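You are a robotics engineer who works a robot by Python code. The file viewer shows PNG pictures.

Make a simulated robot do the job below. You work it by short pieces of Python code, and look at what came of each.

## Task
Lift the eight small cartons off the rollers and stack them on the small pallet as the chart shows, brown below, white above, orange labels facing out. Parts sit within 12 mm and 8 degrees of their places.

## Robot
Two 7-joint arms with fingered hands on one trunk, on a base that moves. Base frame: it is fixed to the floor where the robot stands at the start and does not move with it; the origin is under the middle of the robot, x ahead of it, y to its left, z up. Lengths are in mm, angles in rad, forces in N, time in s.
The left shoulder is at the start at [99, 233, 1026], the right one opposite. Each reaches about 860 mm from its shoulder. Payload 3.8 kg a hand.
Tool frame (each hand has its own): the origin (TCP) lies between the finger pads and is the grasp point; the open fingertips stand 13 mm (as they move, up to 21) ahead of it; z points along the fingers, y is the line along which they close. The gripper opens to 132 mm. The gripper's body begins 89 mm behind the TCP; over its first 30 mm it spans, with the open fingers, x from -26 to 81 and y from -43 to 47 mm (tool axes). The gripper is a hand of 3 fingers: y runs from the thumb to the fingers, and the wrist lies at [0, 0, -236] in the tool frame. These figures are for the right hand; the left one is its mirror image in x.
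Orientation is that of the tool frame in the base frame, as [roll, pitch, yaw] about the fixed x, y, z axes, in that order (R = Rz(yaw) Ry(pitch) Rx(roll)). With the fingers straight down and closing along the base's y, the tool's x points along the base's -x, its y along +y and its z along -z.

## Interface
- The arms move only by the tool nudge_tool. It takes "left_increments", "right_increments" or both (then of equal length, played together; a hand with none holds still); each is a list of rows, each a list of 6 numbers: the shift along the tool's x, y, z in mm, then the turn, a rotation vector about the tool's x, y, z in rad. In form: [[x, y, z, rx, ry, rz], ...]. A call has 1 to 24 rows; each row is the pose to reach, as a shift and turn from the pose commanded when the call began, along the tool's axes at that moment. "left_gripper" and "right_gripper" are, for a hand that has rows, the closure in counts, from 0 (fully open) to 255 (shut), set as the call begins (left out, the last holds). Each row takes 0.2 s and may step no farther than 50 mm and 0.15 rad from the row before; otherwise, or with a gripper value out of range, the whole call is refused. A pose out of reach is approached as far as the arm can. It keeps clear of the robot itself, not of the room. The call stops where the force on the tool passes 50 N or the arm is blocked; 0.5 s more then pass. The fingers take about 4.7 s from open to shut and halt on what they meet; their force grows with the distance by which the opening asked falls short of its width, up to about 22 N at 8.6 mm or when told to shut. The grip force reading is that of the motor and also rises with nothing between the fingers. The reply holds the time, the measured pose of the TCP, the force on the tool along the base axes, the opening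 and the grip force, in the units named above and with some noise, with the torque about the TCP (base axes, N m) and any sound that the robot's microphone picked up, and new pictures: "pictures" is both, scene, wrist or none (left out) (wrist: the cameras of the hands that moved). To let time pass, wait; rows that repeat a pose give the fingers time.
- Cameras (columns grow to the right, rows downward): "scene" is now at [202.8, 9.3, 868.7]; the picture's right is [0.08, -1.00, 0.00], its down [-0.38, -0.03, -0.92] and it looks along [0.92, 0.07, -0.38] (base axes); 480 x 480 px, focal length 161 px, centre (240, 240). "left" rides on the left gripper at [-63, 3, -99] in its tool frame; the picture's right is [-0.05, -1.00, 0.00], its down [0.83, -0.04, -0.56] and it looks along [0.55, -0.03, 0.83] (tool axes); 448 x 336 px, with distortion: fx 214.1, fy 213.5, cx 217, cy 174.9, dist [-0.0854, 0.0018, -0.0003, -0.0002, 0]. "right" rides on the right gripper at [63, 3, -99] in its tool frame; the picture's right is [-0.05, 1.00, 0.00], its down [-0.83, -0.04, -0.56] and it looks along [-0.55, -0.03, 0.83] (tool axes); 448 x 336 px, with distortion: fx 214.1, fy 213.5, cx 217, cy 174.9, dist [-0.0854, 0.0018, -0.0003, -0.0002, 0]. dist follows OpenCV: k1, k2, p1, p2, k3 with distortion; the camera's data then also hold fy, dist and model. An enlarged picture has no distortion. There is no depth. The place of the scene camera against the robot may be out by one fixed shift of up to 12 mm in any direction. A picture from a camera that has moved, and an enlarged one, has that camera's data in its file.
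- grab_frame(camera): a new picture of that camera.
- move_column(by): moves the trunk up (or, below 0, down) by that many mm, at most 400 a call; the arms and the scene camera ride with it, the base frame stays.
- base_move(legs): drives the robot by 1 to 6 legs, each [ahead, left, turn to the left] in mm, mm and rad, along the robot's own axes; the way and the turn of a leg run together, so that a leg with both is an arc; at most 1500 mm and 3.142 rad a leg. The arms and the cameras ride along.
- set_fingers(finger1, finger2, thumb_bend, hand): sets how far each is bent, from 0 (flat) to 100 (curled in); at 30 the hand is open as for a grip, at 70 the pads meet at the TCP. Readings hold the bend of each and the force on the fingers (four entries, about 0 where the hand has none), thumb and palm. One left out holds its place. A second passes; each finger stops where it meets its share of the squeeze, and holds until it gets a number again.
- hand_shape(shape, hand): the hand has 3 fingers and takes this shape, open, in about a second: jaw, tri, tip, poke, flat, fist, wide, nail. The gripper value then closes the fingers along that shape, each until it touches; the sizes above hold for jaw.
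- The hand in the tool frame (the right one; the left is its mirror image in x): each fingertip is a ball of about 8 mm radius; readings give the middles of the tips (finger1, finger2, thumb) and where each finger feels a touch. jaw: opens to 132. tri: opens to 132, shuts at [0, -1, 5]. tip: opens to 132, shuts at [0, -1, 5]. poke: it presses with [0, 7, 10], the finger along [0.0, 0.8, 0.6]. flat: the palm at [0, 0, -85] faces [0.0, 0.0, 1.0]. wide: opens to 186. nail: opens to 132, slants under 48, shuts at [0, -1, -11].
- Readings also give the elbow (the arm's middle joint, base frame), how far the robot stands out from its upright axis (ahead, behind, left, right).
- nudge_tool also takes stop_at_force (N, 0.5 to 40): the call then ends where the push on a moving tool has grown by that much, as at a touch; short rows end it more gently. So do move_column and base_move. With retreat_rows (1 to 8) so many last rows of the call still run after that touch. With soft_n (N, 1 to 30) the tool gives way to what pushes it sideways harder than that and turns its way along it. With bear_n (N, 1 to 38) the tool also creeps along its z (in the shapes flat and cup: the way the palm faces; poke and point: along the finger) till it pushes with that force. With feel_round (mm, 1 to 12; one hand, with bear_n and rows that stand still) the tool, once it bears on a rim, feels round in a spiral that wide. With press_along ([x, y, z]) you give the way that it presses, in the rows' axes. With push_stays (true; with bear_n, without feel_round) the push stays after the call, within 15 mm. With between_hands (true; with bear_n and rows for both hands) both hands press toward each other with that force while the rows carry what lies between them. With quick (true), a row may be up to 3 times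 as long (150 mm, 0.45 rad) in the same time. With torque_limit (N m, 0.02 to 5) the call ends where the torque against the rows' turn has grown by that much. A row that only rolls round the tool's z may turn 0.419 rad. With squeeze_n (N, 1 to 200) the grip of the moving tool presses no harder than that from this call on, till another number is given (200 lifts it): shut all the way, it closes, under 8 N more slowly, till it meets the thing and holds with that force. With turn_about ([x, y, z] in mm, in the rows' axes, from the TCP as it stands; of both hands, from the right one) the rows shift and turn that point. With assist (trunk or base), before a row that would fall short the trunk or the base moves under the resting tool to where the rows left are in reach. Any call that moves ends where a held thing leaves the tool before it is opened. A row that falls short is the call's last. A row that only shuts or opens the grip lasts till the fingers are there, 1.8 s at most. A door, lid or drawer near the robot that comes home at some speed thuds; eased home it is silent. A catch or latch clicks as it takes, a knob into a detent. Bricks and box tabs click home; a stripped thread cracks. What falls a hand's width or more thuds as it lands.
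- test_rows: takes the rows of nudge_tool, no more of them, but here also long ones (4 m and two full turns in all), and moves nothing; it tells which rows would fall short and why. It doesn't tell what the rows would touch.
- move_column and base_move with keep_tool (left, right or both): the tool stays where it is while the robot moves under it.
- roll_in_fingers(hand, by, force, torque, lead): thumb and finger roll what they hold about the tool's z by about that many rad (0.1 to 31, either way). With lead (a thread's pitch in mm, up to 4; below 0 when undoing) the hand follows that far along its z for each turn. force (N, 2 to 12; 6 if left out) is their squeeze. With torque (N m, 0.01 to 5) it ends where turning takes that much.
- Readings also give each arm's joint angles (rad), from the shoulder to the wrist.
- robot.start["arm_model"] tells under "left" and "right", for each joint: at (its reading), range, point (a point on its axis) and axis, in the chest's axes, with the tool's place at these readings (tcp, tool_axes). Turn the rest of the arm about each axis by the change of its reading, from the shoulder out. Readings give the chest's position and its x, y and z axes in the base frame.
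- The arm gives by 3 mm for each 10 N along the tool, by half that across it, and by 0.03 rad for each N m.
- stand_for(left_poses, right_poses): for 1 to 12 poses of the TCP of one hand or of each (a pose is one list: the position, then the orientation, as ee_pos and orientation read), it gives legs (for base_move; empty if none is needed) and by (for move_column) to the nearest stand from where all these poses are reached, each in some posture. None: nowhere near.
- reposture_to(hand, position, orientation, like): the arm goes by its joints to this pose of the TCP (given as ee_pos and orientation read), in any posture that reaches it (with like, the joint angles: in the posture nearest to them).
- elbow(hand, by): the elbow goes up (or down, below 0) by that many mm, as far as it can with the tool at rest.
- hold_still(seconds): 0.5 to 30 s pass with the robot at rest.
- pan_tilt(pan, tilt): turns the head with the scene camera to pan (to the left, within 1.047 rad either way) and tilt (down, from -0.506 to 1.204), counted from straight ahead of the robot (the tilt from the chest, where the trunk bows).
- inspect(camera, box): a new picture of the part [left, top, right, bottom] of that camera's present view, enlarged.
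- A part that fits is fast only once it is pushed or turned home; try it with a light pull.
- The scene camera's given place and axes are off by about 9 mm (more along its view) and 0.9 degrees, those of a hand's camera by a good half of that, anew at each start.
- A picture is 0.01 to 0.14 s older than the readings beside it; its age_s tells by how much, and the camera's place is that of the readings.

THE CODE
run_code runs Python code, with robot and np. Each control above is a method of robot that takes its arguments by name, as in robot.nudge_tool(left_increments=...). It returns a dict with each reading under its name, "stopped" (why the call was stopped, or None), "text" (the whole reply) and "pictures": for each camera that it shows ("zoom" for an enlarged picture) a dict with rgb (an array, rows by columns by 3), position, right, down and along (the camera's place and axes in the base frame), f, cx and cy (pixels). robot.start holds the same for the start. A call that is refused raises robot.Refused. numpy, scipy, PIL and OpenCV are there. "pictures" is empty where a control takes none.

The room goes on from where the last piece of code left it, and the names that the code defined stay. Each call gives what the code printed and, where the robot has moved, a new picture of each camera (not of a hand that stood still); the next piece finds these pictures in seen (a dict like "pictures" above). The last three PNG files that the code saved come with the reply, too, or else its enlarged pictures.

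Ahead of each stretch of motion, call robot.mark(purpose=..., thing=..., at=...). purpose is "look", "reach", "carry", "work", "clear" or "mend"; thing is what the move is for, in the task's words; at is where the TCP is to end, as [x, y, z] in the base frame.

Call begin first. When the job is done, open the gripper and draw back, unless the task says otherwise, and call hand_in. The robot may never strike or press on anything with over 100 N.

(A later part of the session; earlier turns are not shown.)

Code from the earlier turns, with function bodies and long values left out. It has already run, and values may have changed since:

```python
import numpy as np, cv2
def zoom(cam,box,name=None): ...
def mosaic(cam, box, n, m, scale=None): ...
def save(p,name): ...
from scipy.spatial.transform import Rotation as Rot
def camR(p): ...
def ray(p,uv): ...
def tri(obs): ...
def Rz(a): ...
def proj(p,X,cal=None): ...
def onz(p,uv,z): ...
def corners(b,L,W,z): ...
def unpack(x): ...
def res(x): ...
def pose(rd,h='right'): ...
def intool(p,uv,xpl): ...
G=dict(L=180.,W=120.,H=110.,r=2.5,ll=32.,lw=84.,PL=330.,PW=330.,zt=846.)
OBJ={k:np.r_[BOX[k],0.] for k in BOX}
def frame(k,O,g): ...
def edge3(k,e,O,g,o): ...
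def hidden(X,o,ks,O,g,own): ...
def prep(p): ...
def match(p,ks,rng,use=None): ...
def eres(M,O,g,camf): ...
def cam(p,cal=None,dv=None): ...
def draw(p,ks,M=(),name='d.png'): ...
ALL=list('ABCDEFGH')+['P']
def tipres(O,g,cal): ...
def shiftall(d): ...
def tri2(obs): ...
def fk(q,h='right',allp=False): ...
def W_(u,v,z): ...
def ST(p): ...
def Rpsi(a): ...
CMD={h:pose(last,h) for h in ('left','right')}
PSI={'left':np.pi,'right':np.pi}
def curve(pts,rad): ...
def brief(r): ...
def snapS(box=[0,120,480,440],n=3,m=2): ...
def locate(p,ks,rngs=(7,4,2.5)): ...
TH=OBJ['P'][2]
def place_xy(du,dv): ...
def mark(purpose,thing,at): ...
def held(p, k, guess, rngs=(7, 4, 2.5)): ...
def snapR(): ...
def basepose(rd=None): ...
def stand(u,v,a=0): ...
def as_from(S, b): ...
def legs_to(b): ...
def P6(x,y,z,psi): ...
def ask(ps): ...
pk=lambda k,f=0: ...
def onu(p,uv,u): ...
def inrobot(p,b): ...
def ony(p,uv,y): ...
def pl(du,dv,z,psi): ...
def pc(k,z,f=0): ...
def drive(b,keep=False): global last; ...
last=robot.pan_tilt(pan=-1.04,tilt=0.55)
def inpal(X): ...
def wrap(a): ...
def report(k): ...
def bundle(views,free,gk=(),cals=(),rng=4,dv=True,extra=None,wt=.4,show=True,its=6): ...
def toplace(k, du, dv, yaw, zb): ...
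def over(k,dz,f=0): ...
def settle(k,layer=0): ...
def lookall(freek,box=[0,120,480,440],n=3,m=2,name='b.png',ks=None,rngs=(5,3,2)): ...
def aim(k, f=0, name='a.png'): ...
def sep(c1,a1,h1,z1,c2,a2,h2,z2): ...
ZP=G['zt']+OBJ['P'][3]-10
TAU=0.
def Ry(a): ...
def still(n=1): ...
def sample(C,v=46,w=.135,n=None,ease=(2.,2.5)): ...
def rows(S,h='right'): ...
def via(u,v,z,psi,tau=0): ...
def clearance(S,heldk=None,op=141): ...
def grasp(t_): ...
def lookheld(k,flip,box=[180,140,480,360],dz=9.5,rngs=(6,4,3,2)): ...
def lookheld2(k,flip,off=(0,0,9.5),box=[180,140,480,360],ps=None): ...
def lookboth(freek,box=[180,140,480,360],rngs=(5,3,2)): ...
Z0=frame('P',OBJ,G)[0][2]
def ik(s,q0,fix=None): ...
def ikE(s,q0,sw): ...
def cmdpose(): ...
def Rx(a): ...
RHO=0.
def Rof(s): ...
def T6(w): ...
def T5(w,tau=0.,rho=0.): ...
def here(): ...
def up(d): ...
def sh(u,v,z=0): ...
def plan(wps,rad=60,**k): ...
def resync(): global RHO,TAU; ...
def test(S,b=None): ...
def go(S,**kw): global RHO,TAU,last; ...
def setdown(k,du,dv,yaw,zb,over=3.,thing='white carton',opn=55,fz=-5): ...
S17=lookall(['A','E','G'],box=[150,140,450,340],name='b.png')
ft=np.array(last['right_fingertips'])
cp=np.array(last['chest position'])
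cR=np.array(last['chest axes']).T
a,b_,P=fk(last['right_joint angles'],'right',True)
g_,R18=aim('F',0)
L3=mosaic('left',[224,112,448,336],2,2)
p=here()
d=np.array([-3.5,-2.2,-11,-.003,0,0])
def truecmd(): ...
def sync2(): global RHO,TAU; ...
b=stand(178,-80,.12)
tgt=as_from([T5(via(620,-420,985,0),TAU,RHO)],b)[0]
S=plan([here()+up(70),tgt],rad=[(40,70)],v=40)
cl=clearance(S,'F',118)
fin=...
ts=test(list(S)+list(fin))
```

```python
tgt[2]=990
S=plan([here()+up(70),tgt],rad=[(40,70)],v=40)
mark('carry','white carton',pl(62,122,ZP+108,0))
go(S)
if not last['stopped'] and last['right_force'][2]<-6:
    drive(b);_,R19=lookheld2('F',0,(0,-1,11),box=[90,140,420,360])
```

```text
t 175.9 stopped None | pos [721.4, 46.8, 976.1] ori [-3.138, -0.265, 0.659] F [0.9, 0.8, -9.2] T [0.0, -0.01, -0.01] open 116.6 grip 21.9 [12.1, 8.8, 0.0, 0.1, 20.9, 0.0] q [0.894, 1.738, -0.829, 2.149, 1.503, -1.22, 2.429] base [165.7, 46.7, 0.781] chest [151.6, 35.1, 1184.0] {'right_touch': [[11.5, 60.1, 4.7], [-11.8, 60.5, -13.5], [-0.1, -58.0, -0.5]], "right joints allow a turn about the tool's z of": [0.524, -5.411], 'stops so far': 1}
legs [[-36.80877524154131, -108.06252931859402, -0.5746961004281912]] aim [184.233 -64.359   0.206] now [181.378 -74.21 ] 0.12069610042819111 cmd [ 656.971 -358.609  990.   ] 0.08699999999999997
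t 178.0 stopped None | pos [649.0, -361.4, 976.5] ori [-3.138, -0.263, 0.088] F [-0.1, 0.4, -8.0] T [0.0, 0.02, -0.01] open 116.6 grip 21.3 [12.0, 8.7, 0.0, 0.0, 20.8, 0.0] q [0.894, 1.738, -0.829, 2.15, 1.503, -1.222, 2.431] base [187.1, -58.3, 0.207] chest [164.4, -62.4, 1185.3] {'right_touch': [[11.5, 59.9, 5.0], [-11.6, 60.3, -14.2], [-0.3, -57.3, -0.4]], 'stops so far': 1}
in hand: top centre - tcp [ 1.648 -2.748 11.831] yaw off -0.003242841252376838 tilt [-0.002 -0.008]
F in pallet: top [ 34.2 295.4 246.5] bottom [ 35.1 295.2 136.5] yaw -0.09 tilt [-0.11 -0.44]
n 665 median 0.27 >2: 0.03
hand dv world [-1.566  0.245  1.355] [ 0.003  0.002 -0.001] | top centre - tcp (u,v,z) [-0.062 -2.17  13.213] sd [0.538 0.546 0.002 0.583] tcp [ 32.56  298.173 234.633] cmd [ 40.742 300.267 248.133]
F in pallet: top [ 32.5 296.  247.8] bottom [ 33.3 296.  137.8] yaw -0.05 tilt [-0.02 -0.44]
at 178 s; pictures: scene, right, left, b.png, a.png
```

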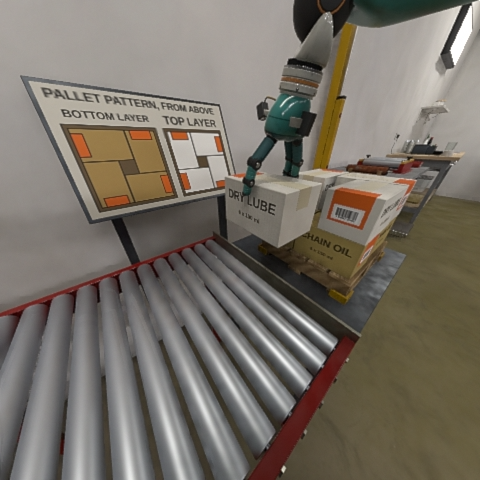

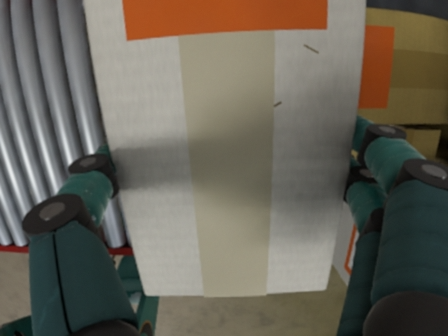

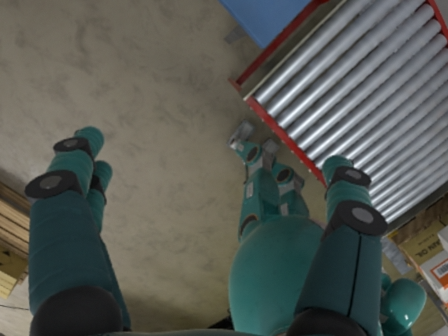

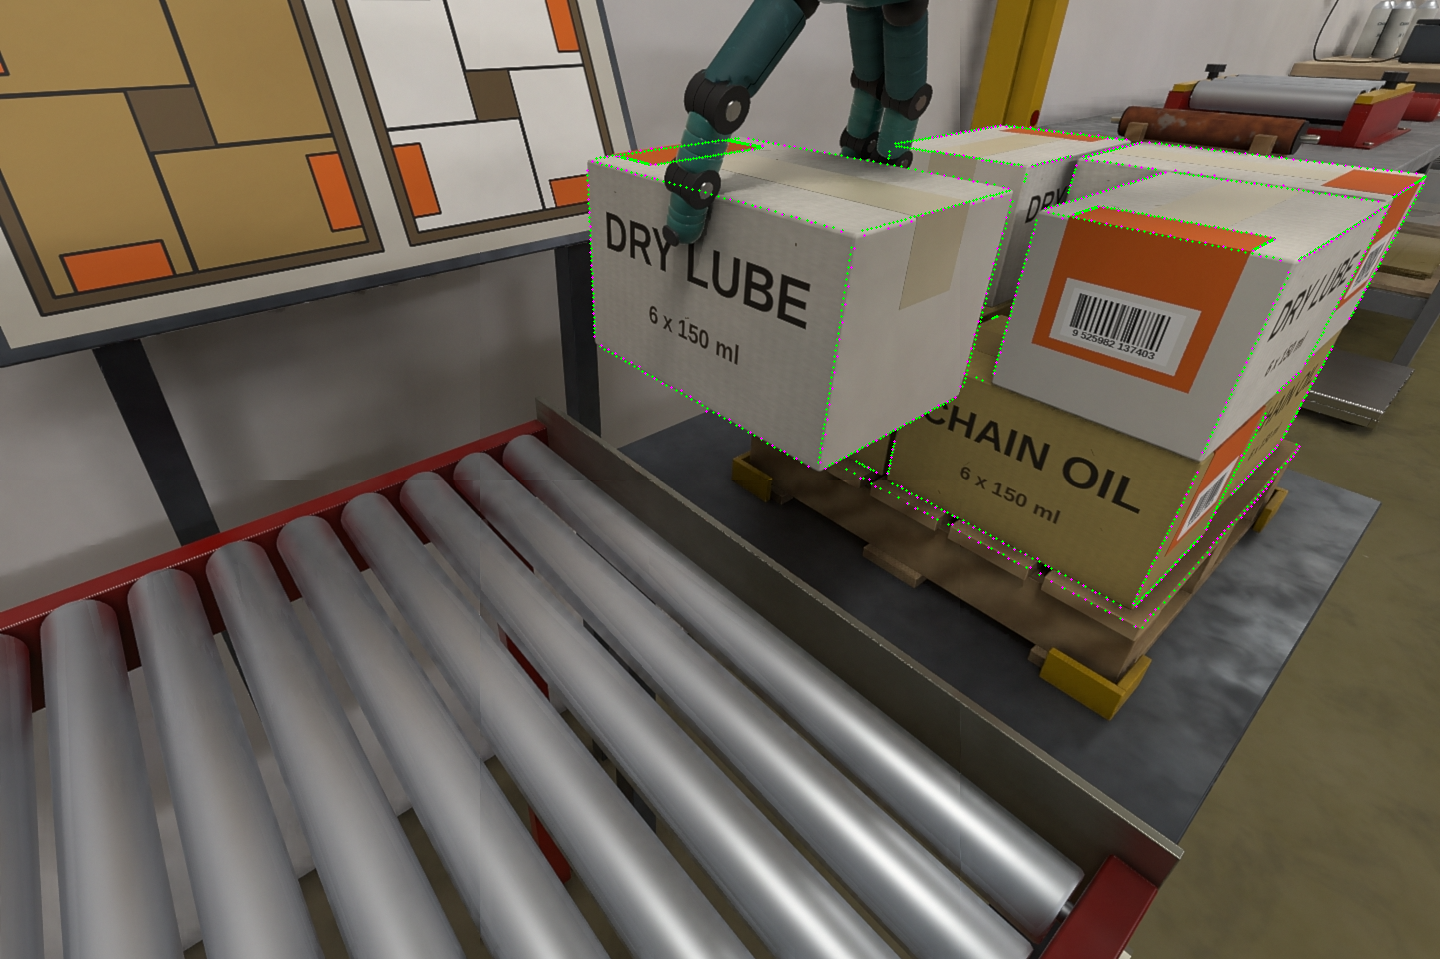

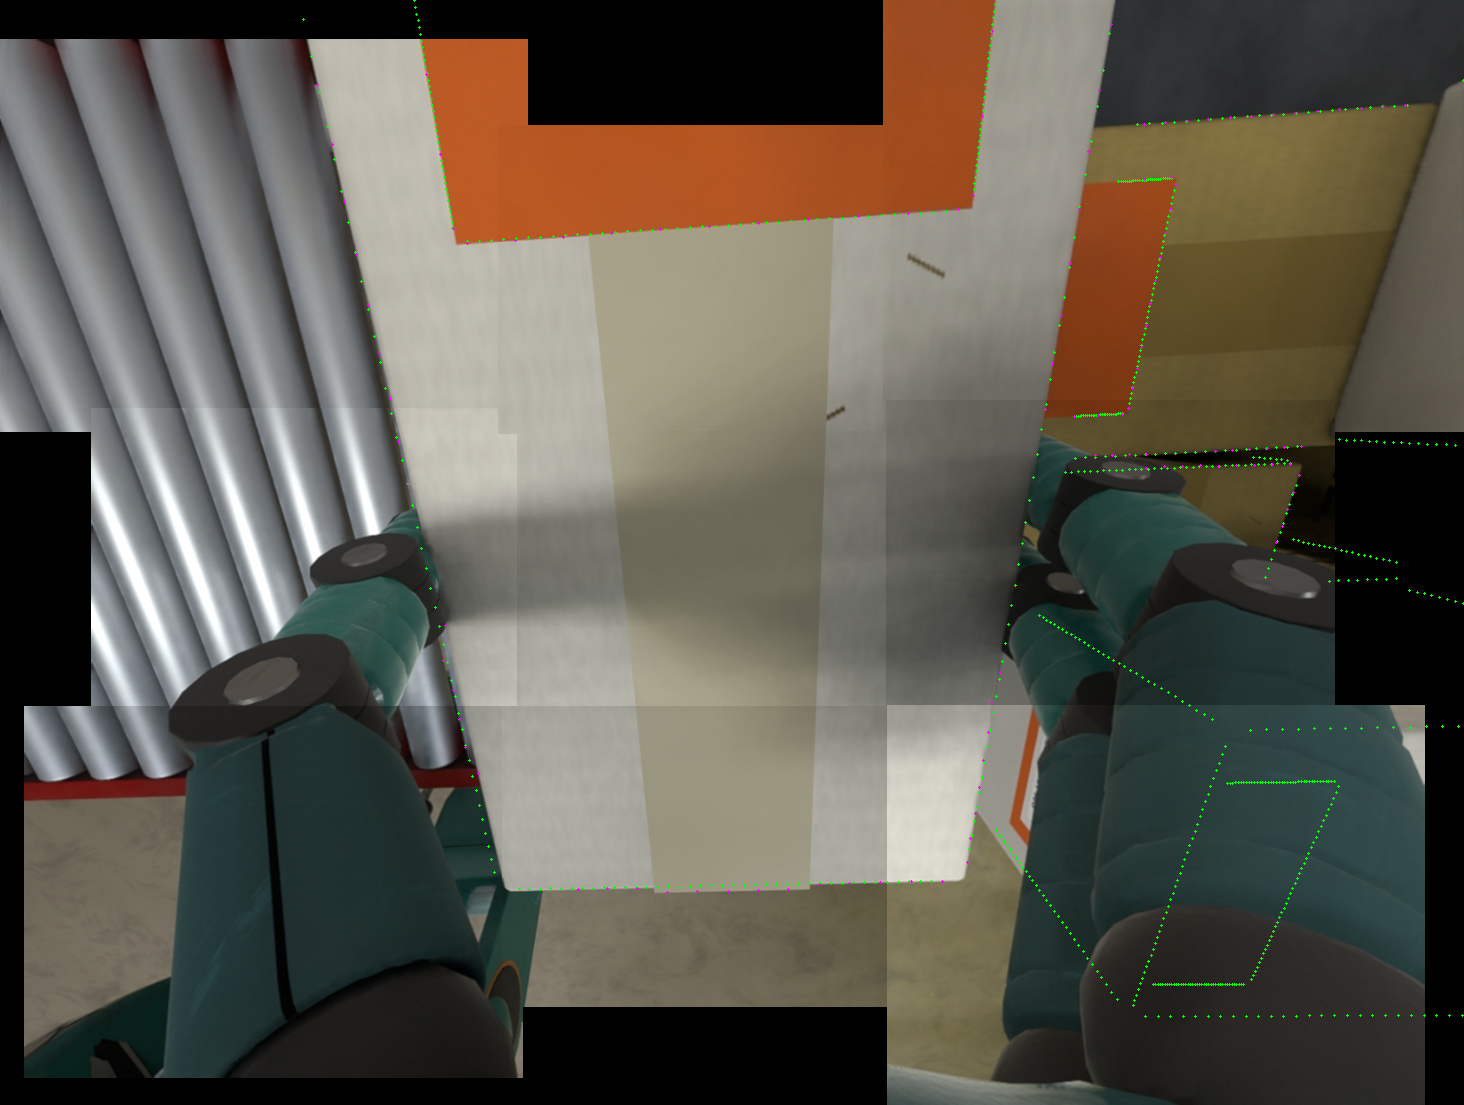

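```python
sync2()
w1=T5(toplace('F',78,235,0,139),TAU,RHO);w2=T5(toplace('F',71,131,0,131),TAU,RHO)
S=plan([w1,w2],rad=[(40,40)],v=32)
cl=clearance(S,'F',118);print(len(S),cl)
if min(cl.values())>12:
    go(S);_,R20=lookheld2('F',0,(1,-2.5,12),box=[120,140,420,340])
```

```text
cmd [ 649.759 -362.817  983.801] read [649.0, -361.4, 976.5] axes off [ 0.002 -0.011  0.003]
8 {'B': 16.8, 'D': 48.7, 'E': 23.0, 'G': 14.0, 'H': 16.8}
t 180.6 stopped None | pos [699.7, -522.2, 977.0] ori [-3.135, -0.274, 0.089] F [1.1, -0.2, -8.9] T [-0.02, 0.04, 0.0] open 116.7 grip 21.3 [12.6, 8.6, 0.0, 0.0, 21.2, 0.0] q [0.745, 1.861, -0.864, 1.688, 1.78, -1.045, 1.801] base [187.0, -58.6, 0.207] chest [163.9, -64.5, 1185.6] {'right_touch': [[10.5, 59.7, 6.1], [-12.4, 59.8, -13.6], [0.1, -57.8, -0.6]], "right joints allow a turn about the tool's z of": [1.047, -4.712], 'stops so far': 1}
in hand: top centre - tcp [ 1.416 -1.518 10.864] yaw off 0.0009477770455585954 tilt [-0.002 -0.03 ]
F in pallet: top [ 70.6 132.1 246. ] bottom [ 73.9 131.9 136. ] yaw 0.21 tilt [-0.09 -1.7 ]
n 652 median 0.24 >2: 0.03
hand dv world [-1.093 -3.718  1.227] [-0.001  0.001  0.002] | top centre - tcp (u,v,z) [ 0.209 -5.339 12.158] sd [0.628 0.452 0.003 0.425] tcp [ 69.21  133.601 235.133] cmd [ 70.214 133.203 227.783]
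F in pallet: top [ 69.4 128.3 247.3] bottom [ 72.5 127.9 137.3] yaw 0.32 tilt [-0.22 -1.59]
at 181 s; pictures: scene, right, b.png, a.png
```

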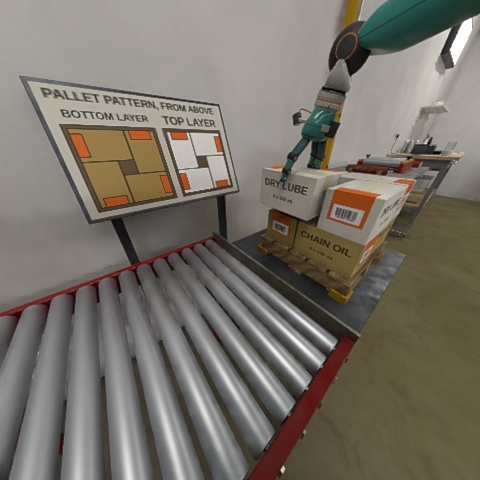

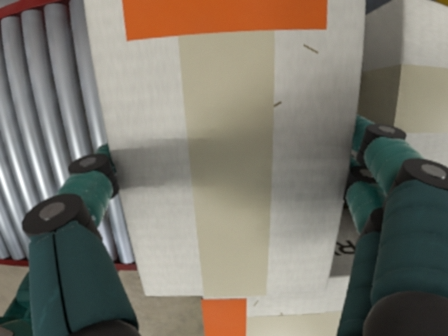

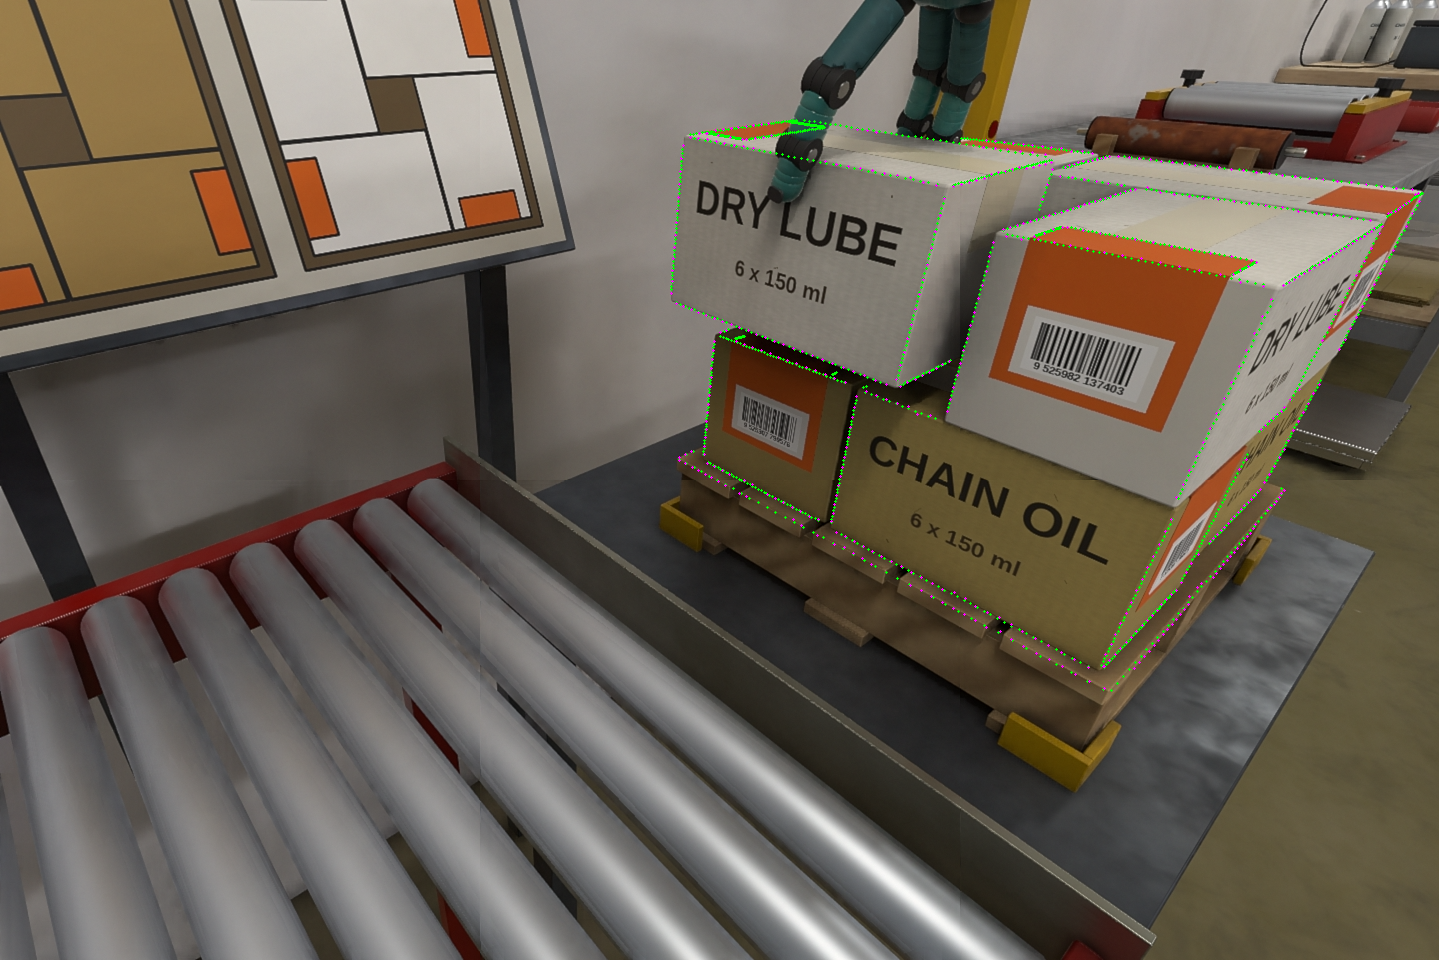

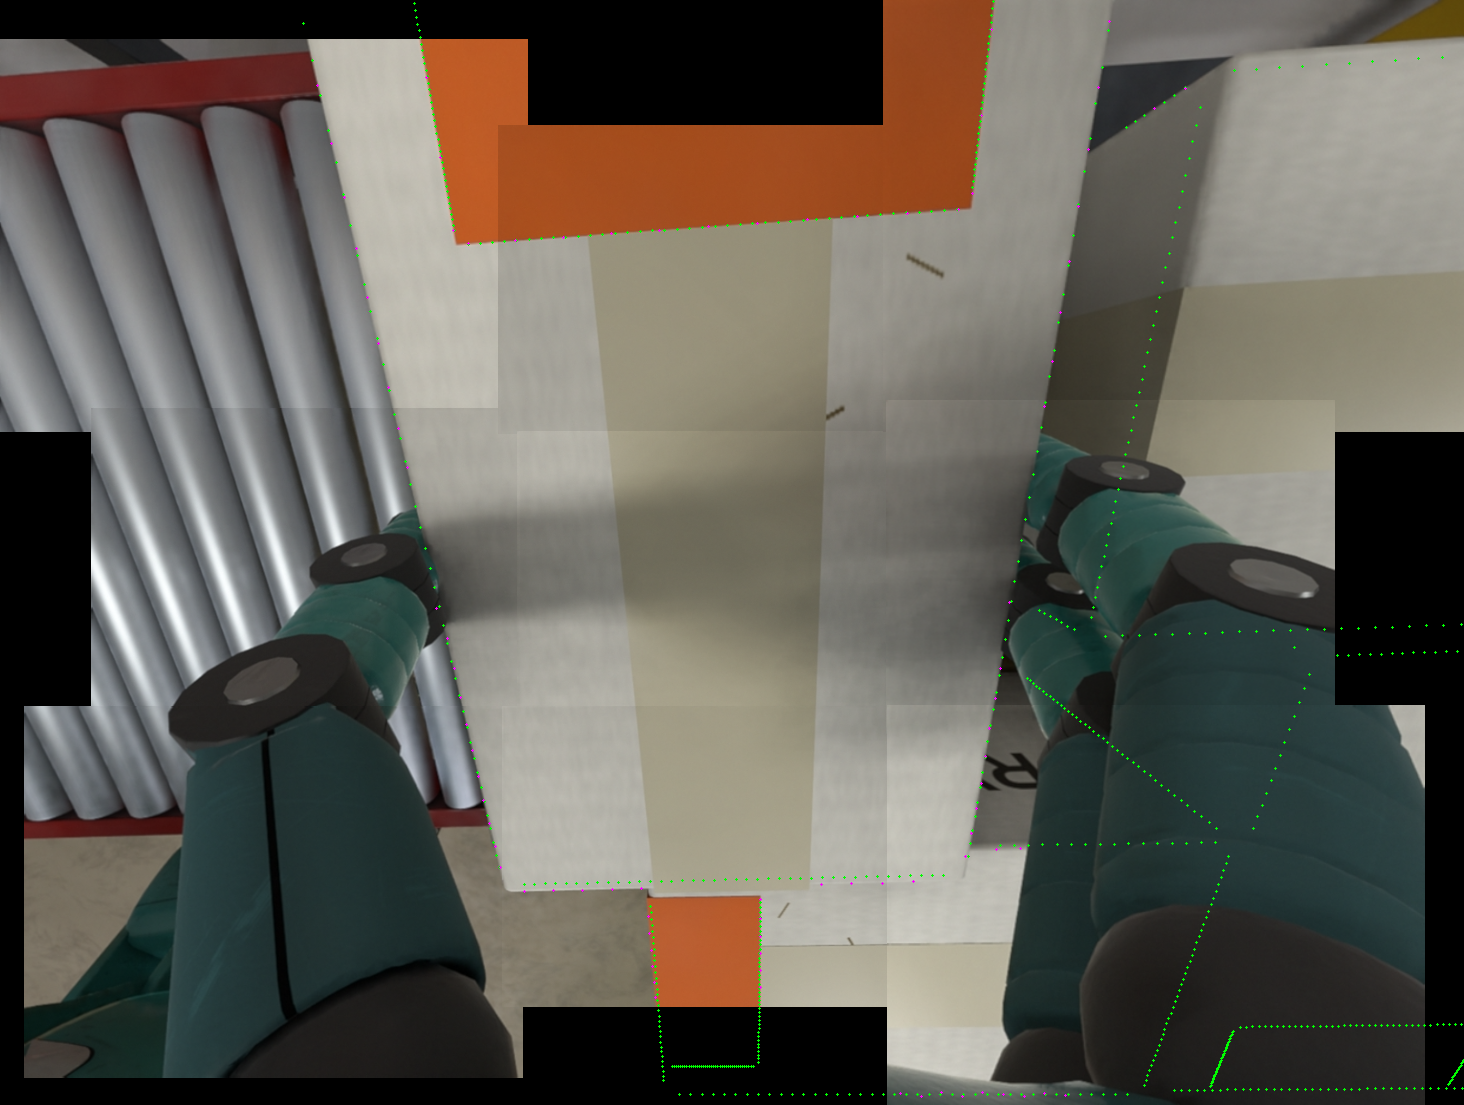

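```python
Sp=_;noF=[k for k in ALL if k!='F']
OBJ['E'][:2]=place_xy(94,-62.5);OBJ['F'][:2]+=W_(0,2,0)[:2];R20['dv'][:3]+=R20['R'].T@W_(0,2,0)
for rng in (3,2.5,2): M,s=bundle([(Sp,ALL),(R20,ALL),(S17,noF)],{'F':[0,1,2,3,4,5],'E':[0,1,2,3],'G':[0,1,2,3],'A':[0,1,2,3]},rng=rng)
for k in 'FEGA': report(k)
print(s[:18],ST(R20['R']@R20['dv'][:3]))
draw(R20,ALL,M,'a.png')
```

```text
n 1270 median 0.24 >2: 0.03
n 1283 median 0.24 >2: 0.03
n 1262 median 0.24 >2: 0.02
F in pallet: top [ 69.2 128.7 247.2] bottom [ 72.3 128.3 137.2] yaw 0.29 tilt [-0.25 -1.6 ]
E in pallet: top [ 96.  -63.8 219.5] bottom [ 96.  -63.8 109.5] yaw -89.67 tilt []
G in pallet: top [-95.1  64.4 219.8] bottom [-95.1  64.4 109.8] yaw 89.3 tilt []
A in pallet: top [-64.1 -89.8 220.1] bottom [-64.1 -89.8 110.1] yaw 179.98 tilt []
[0.89  1.094 0.003 0.629 0.006 0.003 1.426 1.454 0.012 0.837 0.527 1.162 0.003 0.543 1.363 3.93  0.015 0.871] [-1.312 -3.298  1.092]
at 181 s; pictures: a.png
```

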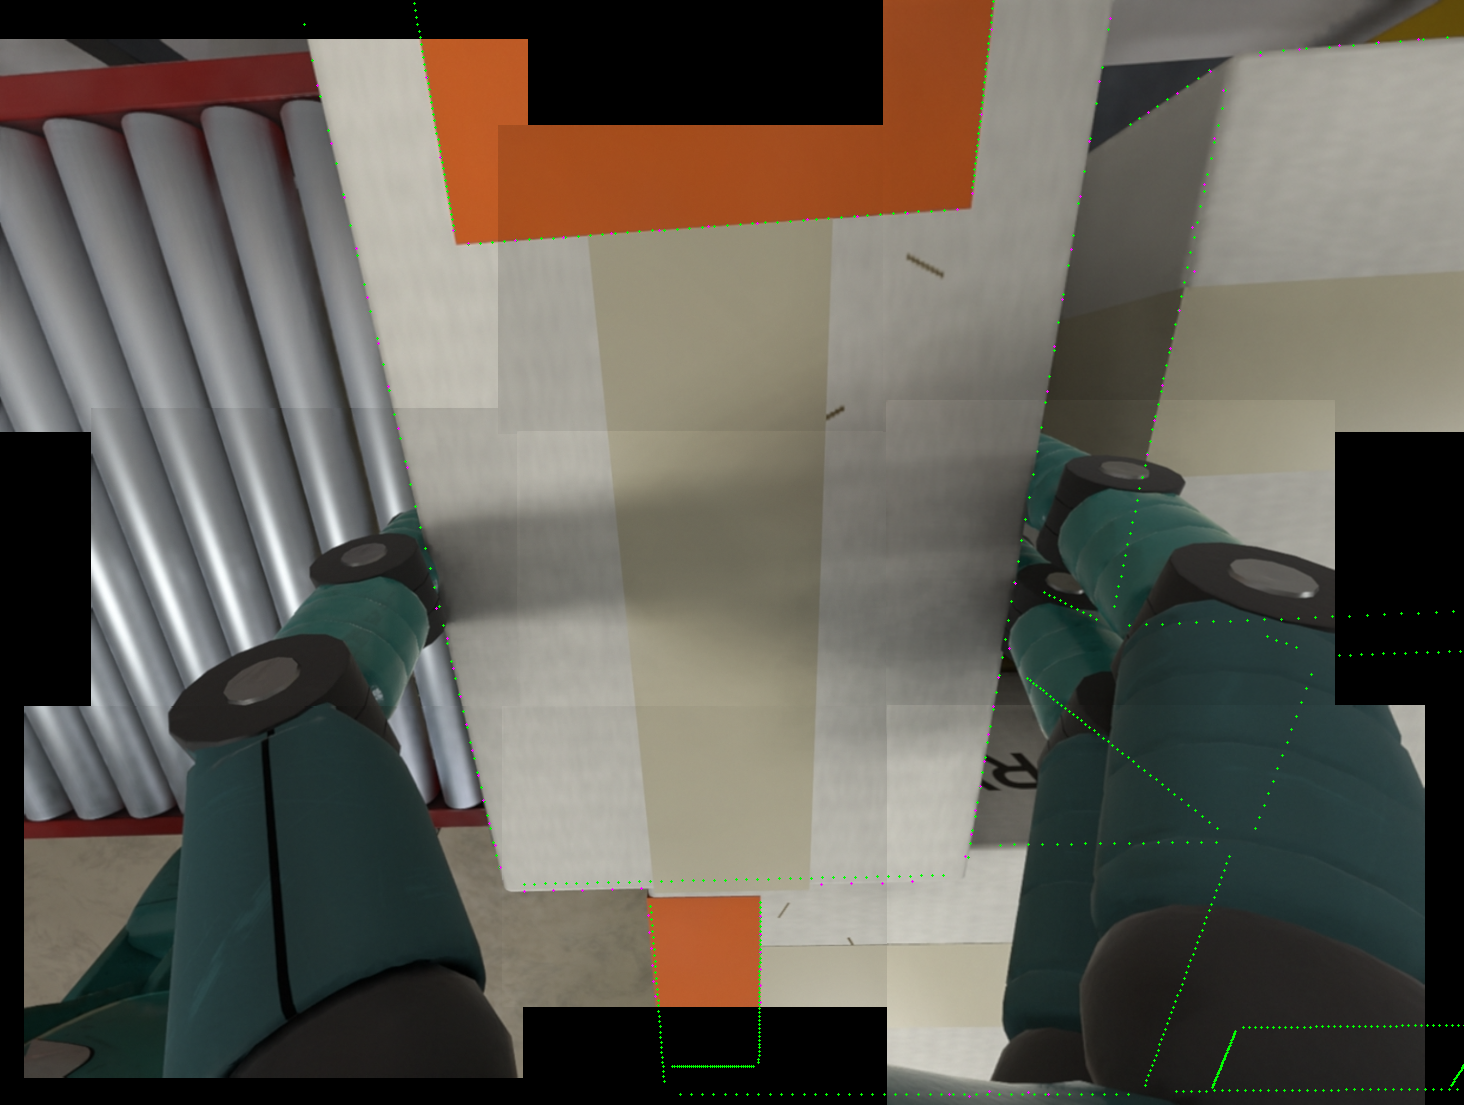

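```python
for k in 'EGA': settle(k,1)
OBJ['E'][:2]=place_xy(95.3,-63)
OBJ['F'][4:]=[-.003,-.006]
c,R=frame('F',OBJ,G);zexp=last['right_ee_pos'][2]-(inpal(c)[2]-220)
t_=T5(toplace('F',62.5,120,0,110-4),TAU-.022,RHO);p=here()
S=p+np.outer([.08,.2,.36,.54,.72,.88,1.],t_-p);S[:,[0,1,3,4]]=(p+np.outer([.28,.58,.85,1,1,1,1],t_-p))[:,[0,1,3,4]]
go(S,stop_at_force=12);print('z expected',zexp)
if last['right_force'][2]>-5 and abs(last['right_ee_pos'][2]-zexp)<4:
    mark('clear','white carton',CMD['right'][0]+[0,0,50])
    go(still(1),right_gripper=64)
    OBJ['F'][:3]=np.r_[place_xy(62,120),TH];settle('F',1)
    tv=lookboth(['F'],box=[120,140,420,340]);print(last['right_fingertips'])
```

```text
t 182.5 stopped None | pos [695.9, -532.1, 949.0] ori [-3.137, -0.261, 0.089] F [-0.7, 0.0, 0.6] T [0.07, 0.08, 0.03] open 117.1 grip 21.9 [12.8, 8.2, 0.0, 0.1, 20.9, 0.1] q [0.702, 1.84, -0.894, 1.67, 1.775, -0.99, 1.78] base [187.0, -58.6, 0.207] chest [162.9, -64.4, 1185.3] {'right_touch': [[10.5, 60.2, 5.5], [-12.2, 59.0, -15.1], [-0.2, -57.9, 0.2]], "right joints allow a turn about the tool's z of": [1.222, -4.712], 'stops so far': 1}
z expected 949.8465974213564
t 185.9 stopped None | pos [695.0, -533.5, 962.7] ori [-3.137, -0.259, 0.091] F [0.5, 0.7, -0.3] T [0.02, -0.03, 0.01] open 137.9 grip 0.1 [0.0, 0.0, 0.0, 0.0, 0.1, 0.0] q [0.716, 1.859, -0.878, 1.669, 1.796, -1.021, 1.77] base [187.0, -58.6, 0.207] chest [163.4, -64.5, 1185.2] {'left_mean force': [0.18, 0.0, -0.06], 'right_mean force': [-0.33, -0.02, -0.36], "right joints allow a turn about the tool's z of": [1.222, -4.712], 'stops so far': 1}
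n 689 median 0.3 >2: 0.03
tcp seen [ 61.738 120.411 220.515] read [ 63.554 122.748 220.833] cmd [ 62.807 124.787 196.627]
F in pallet: top [ 63.7 120.1 220. ] bottom [ 63.7 120.1 110. ] yaw 0.34 tilt []
[[12.6, 77.1, 3.4], [-12.7, 77.8, 3.2], [-0.7, -79.2, 1.3]]
at 186 s; pictures: scene, right, left, b.png, a.png
```

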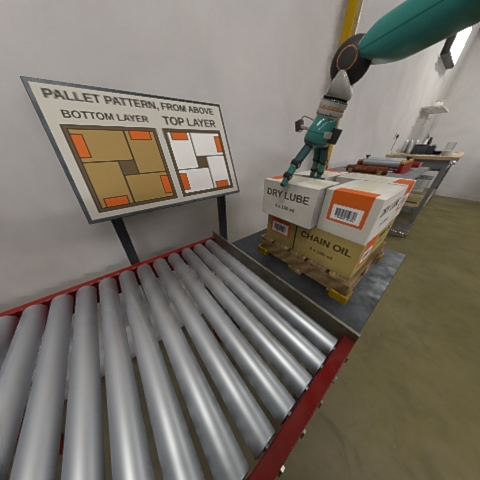

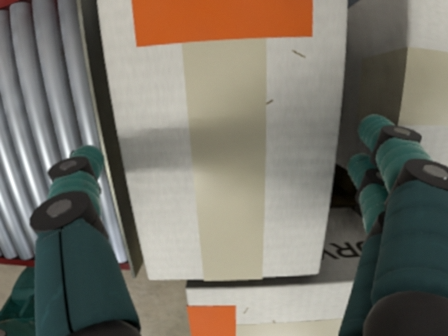

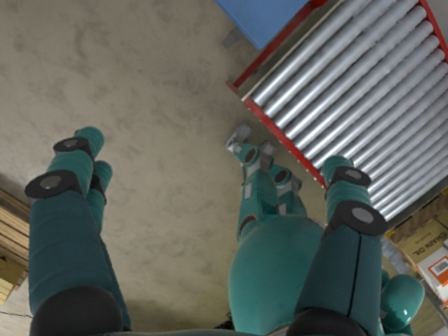

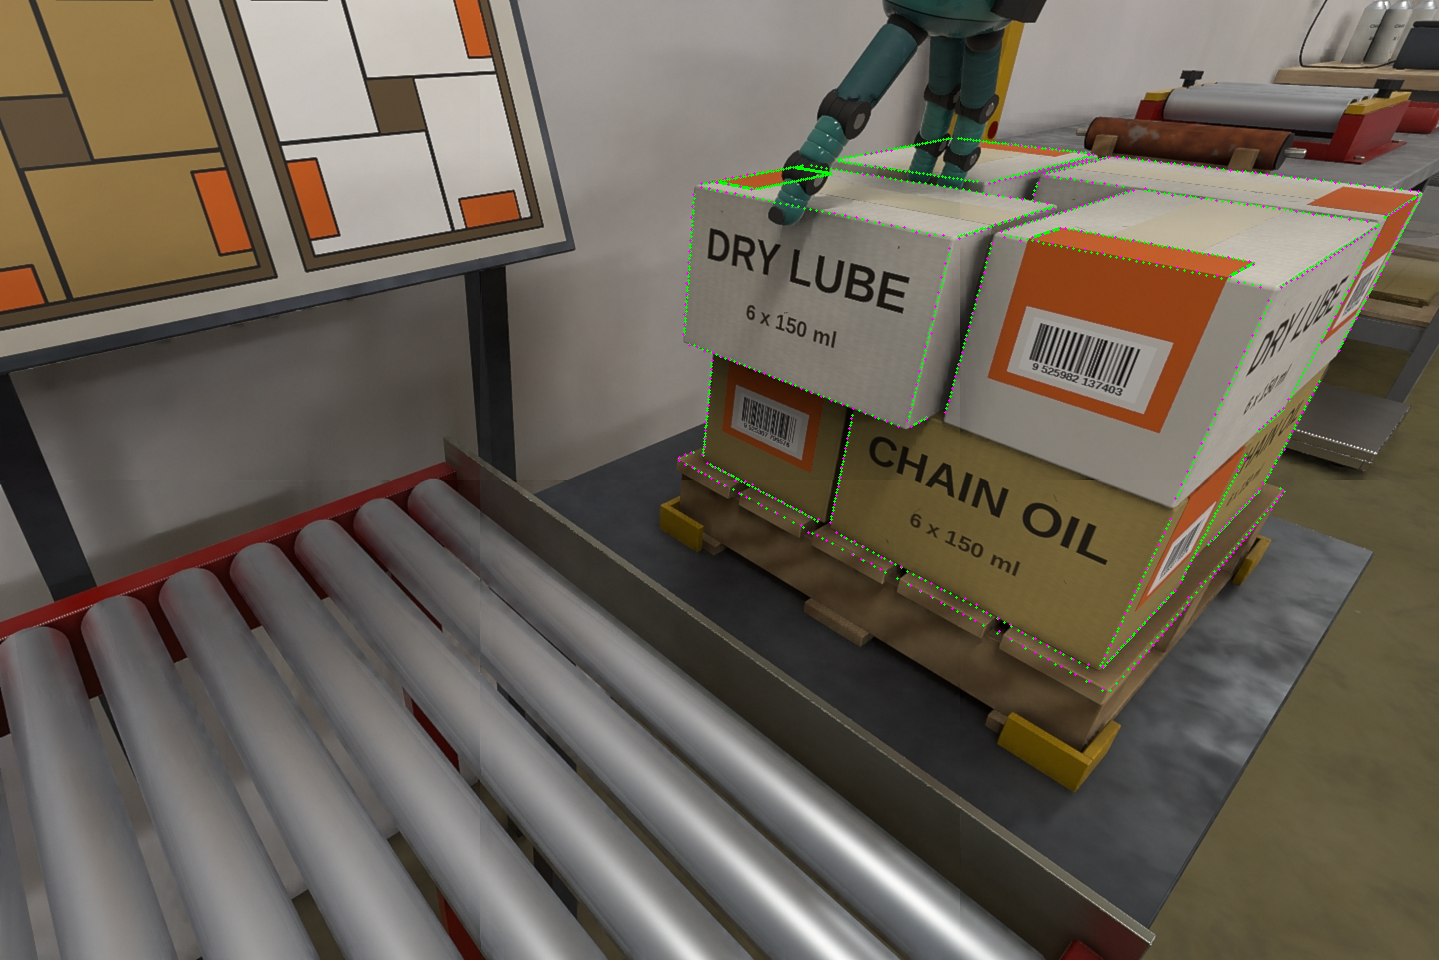

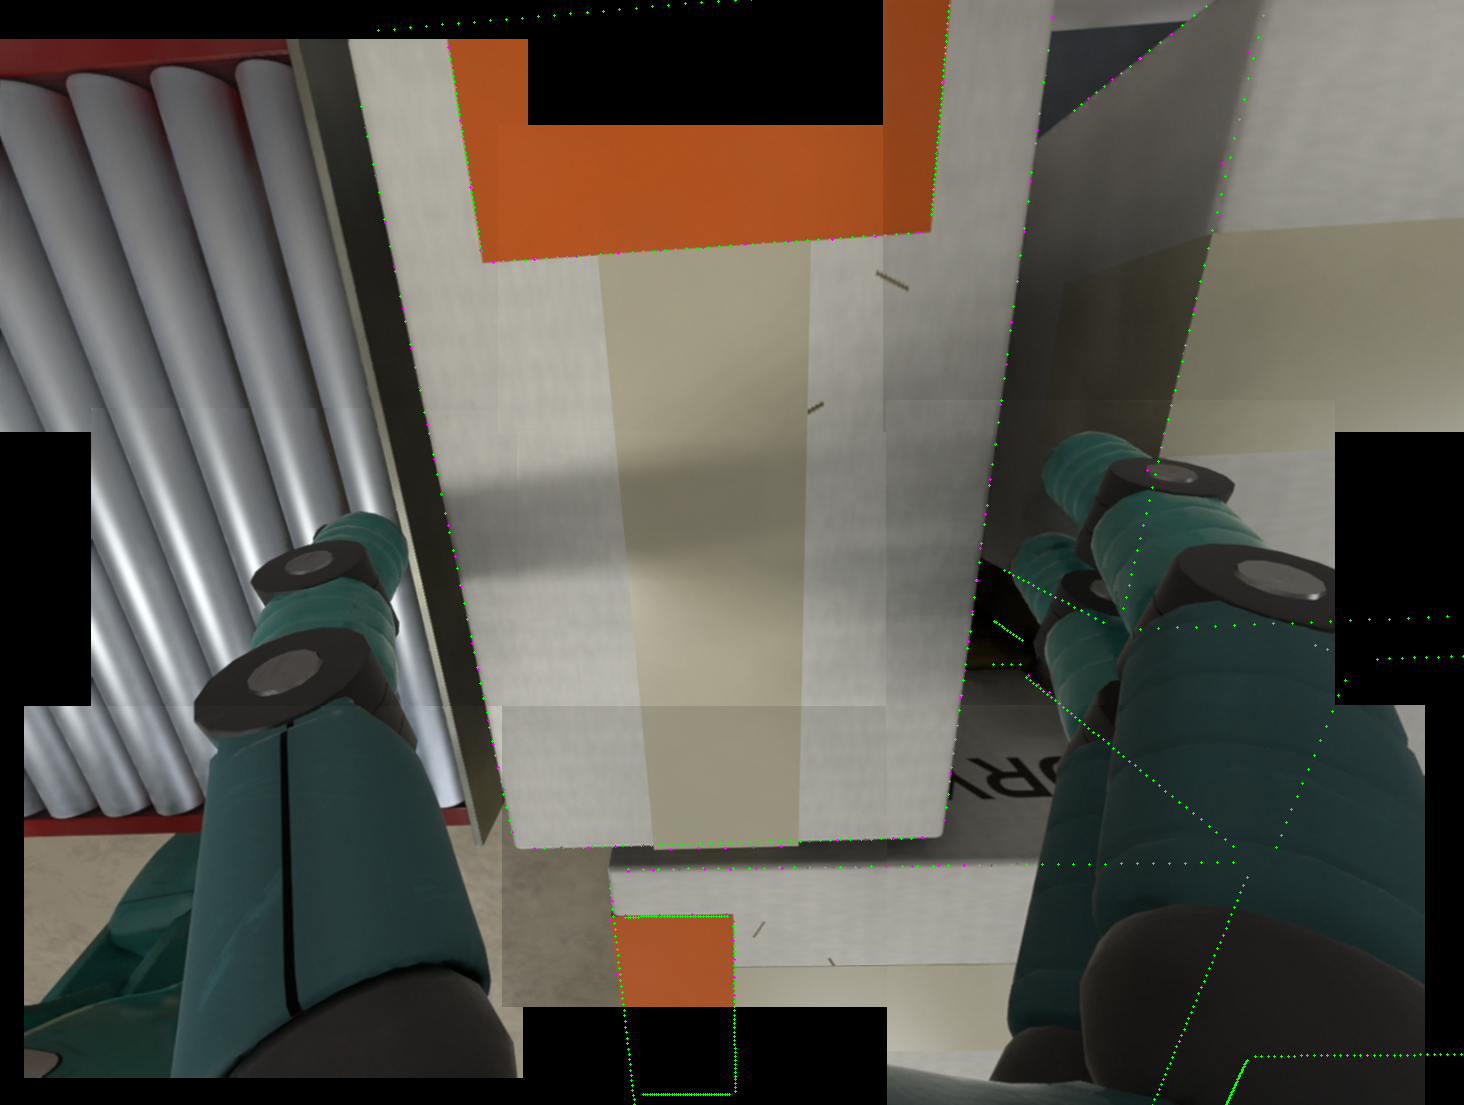

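```python
sync2()
S=plan([here()+up(52),T5(pl(64,290,Z0+272,0),.08),T5(pl(64,284,Z0+170,0),.05)],rad=[(24,40),(24,40)],v=40)
cl=clearance(S,None,138);print(len(S),cl,test(list(S)+[T5(pl(64,235,Z0+170,0),.05)]))
if min(cl.values())>3:
    mark('reach','white carton',S[-1])
    go(S);tv=lookboth(['F'],box=[120,140,420,340]);print(last['right_fingertips'])
```

```text
cmd [ 694.465 -532.231  946.01 ] read [695.0, -533.5, 962.7] axes off [-0. -0. -0.]
10 {'E': 6.8, 'F': 6.2} every row is in reach
t 189.4 stopped None | pos [682.7, -373.1, 895.7] ori [3.141, -0.069, 0.089] F [0.1, -1.0, 0.5] T [0.0, -0.01, -0.02] open 137.9 grip 0.1 [0.1, 0.0, 0.0, 0.0, 0.0, 0.1] q [0.866, 1.457, -0.876, 1.812, 1.477, -1.36, 2.257] base [187.0, -58.6, 0.207] chest [163.3, -64.7, 1185.5] {"right joints allow a turn about the tool's z of": [0.698, -5.236], 'stops so far': 1}
n 734 median 0.32 >2: 0.02
tcp seen [ 63.113 281.529 152.872] read [ 65.126 283.611 153.833] cmd [ 64. 284. 170.]
F in pallet: top [ 63.  122.5 220. ] bottom [ 63.  122.5 110. ] yaw 0.33 tilt []
[[12.6, 77.1, 3.4], [-11.7, 76.5, 3.4], [-0.7, -79.2, 1.3]]
at 189 s; pictures: scene, right, b.png, a.png
```

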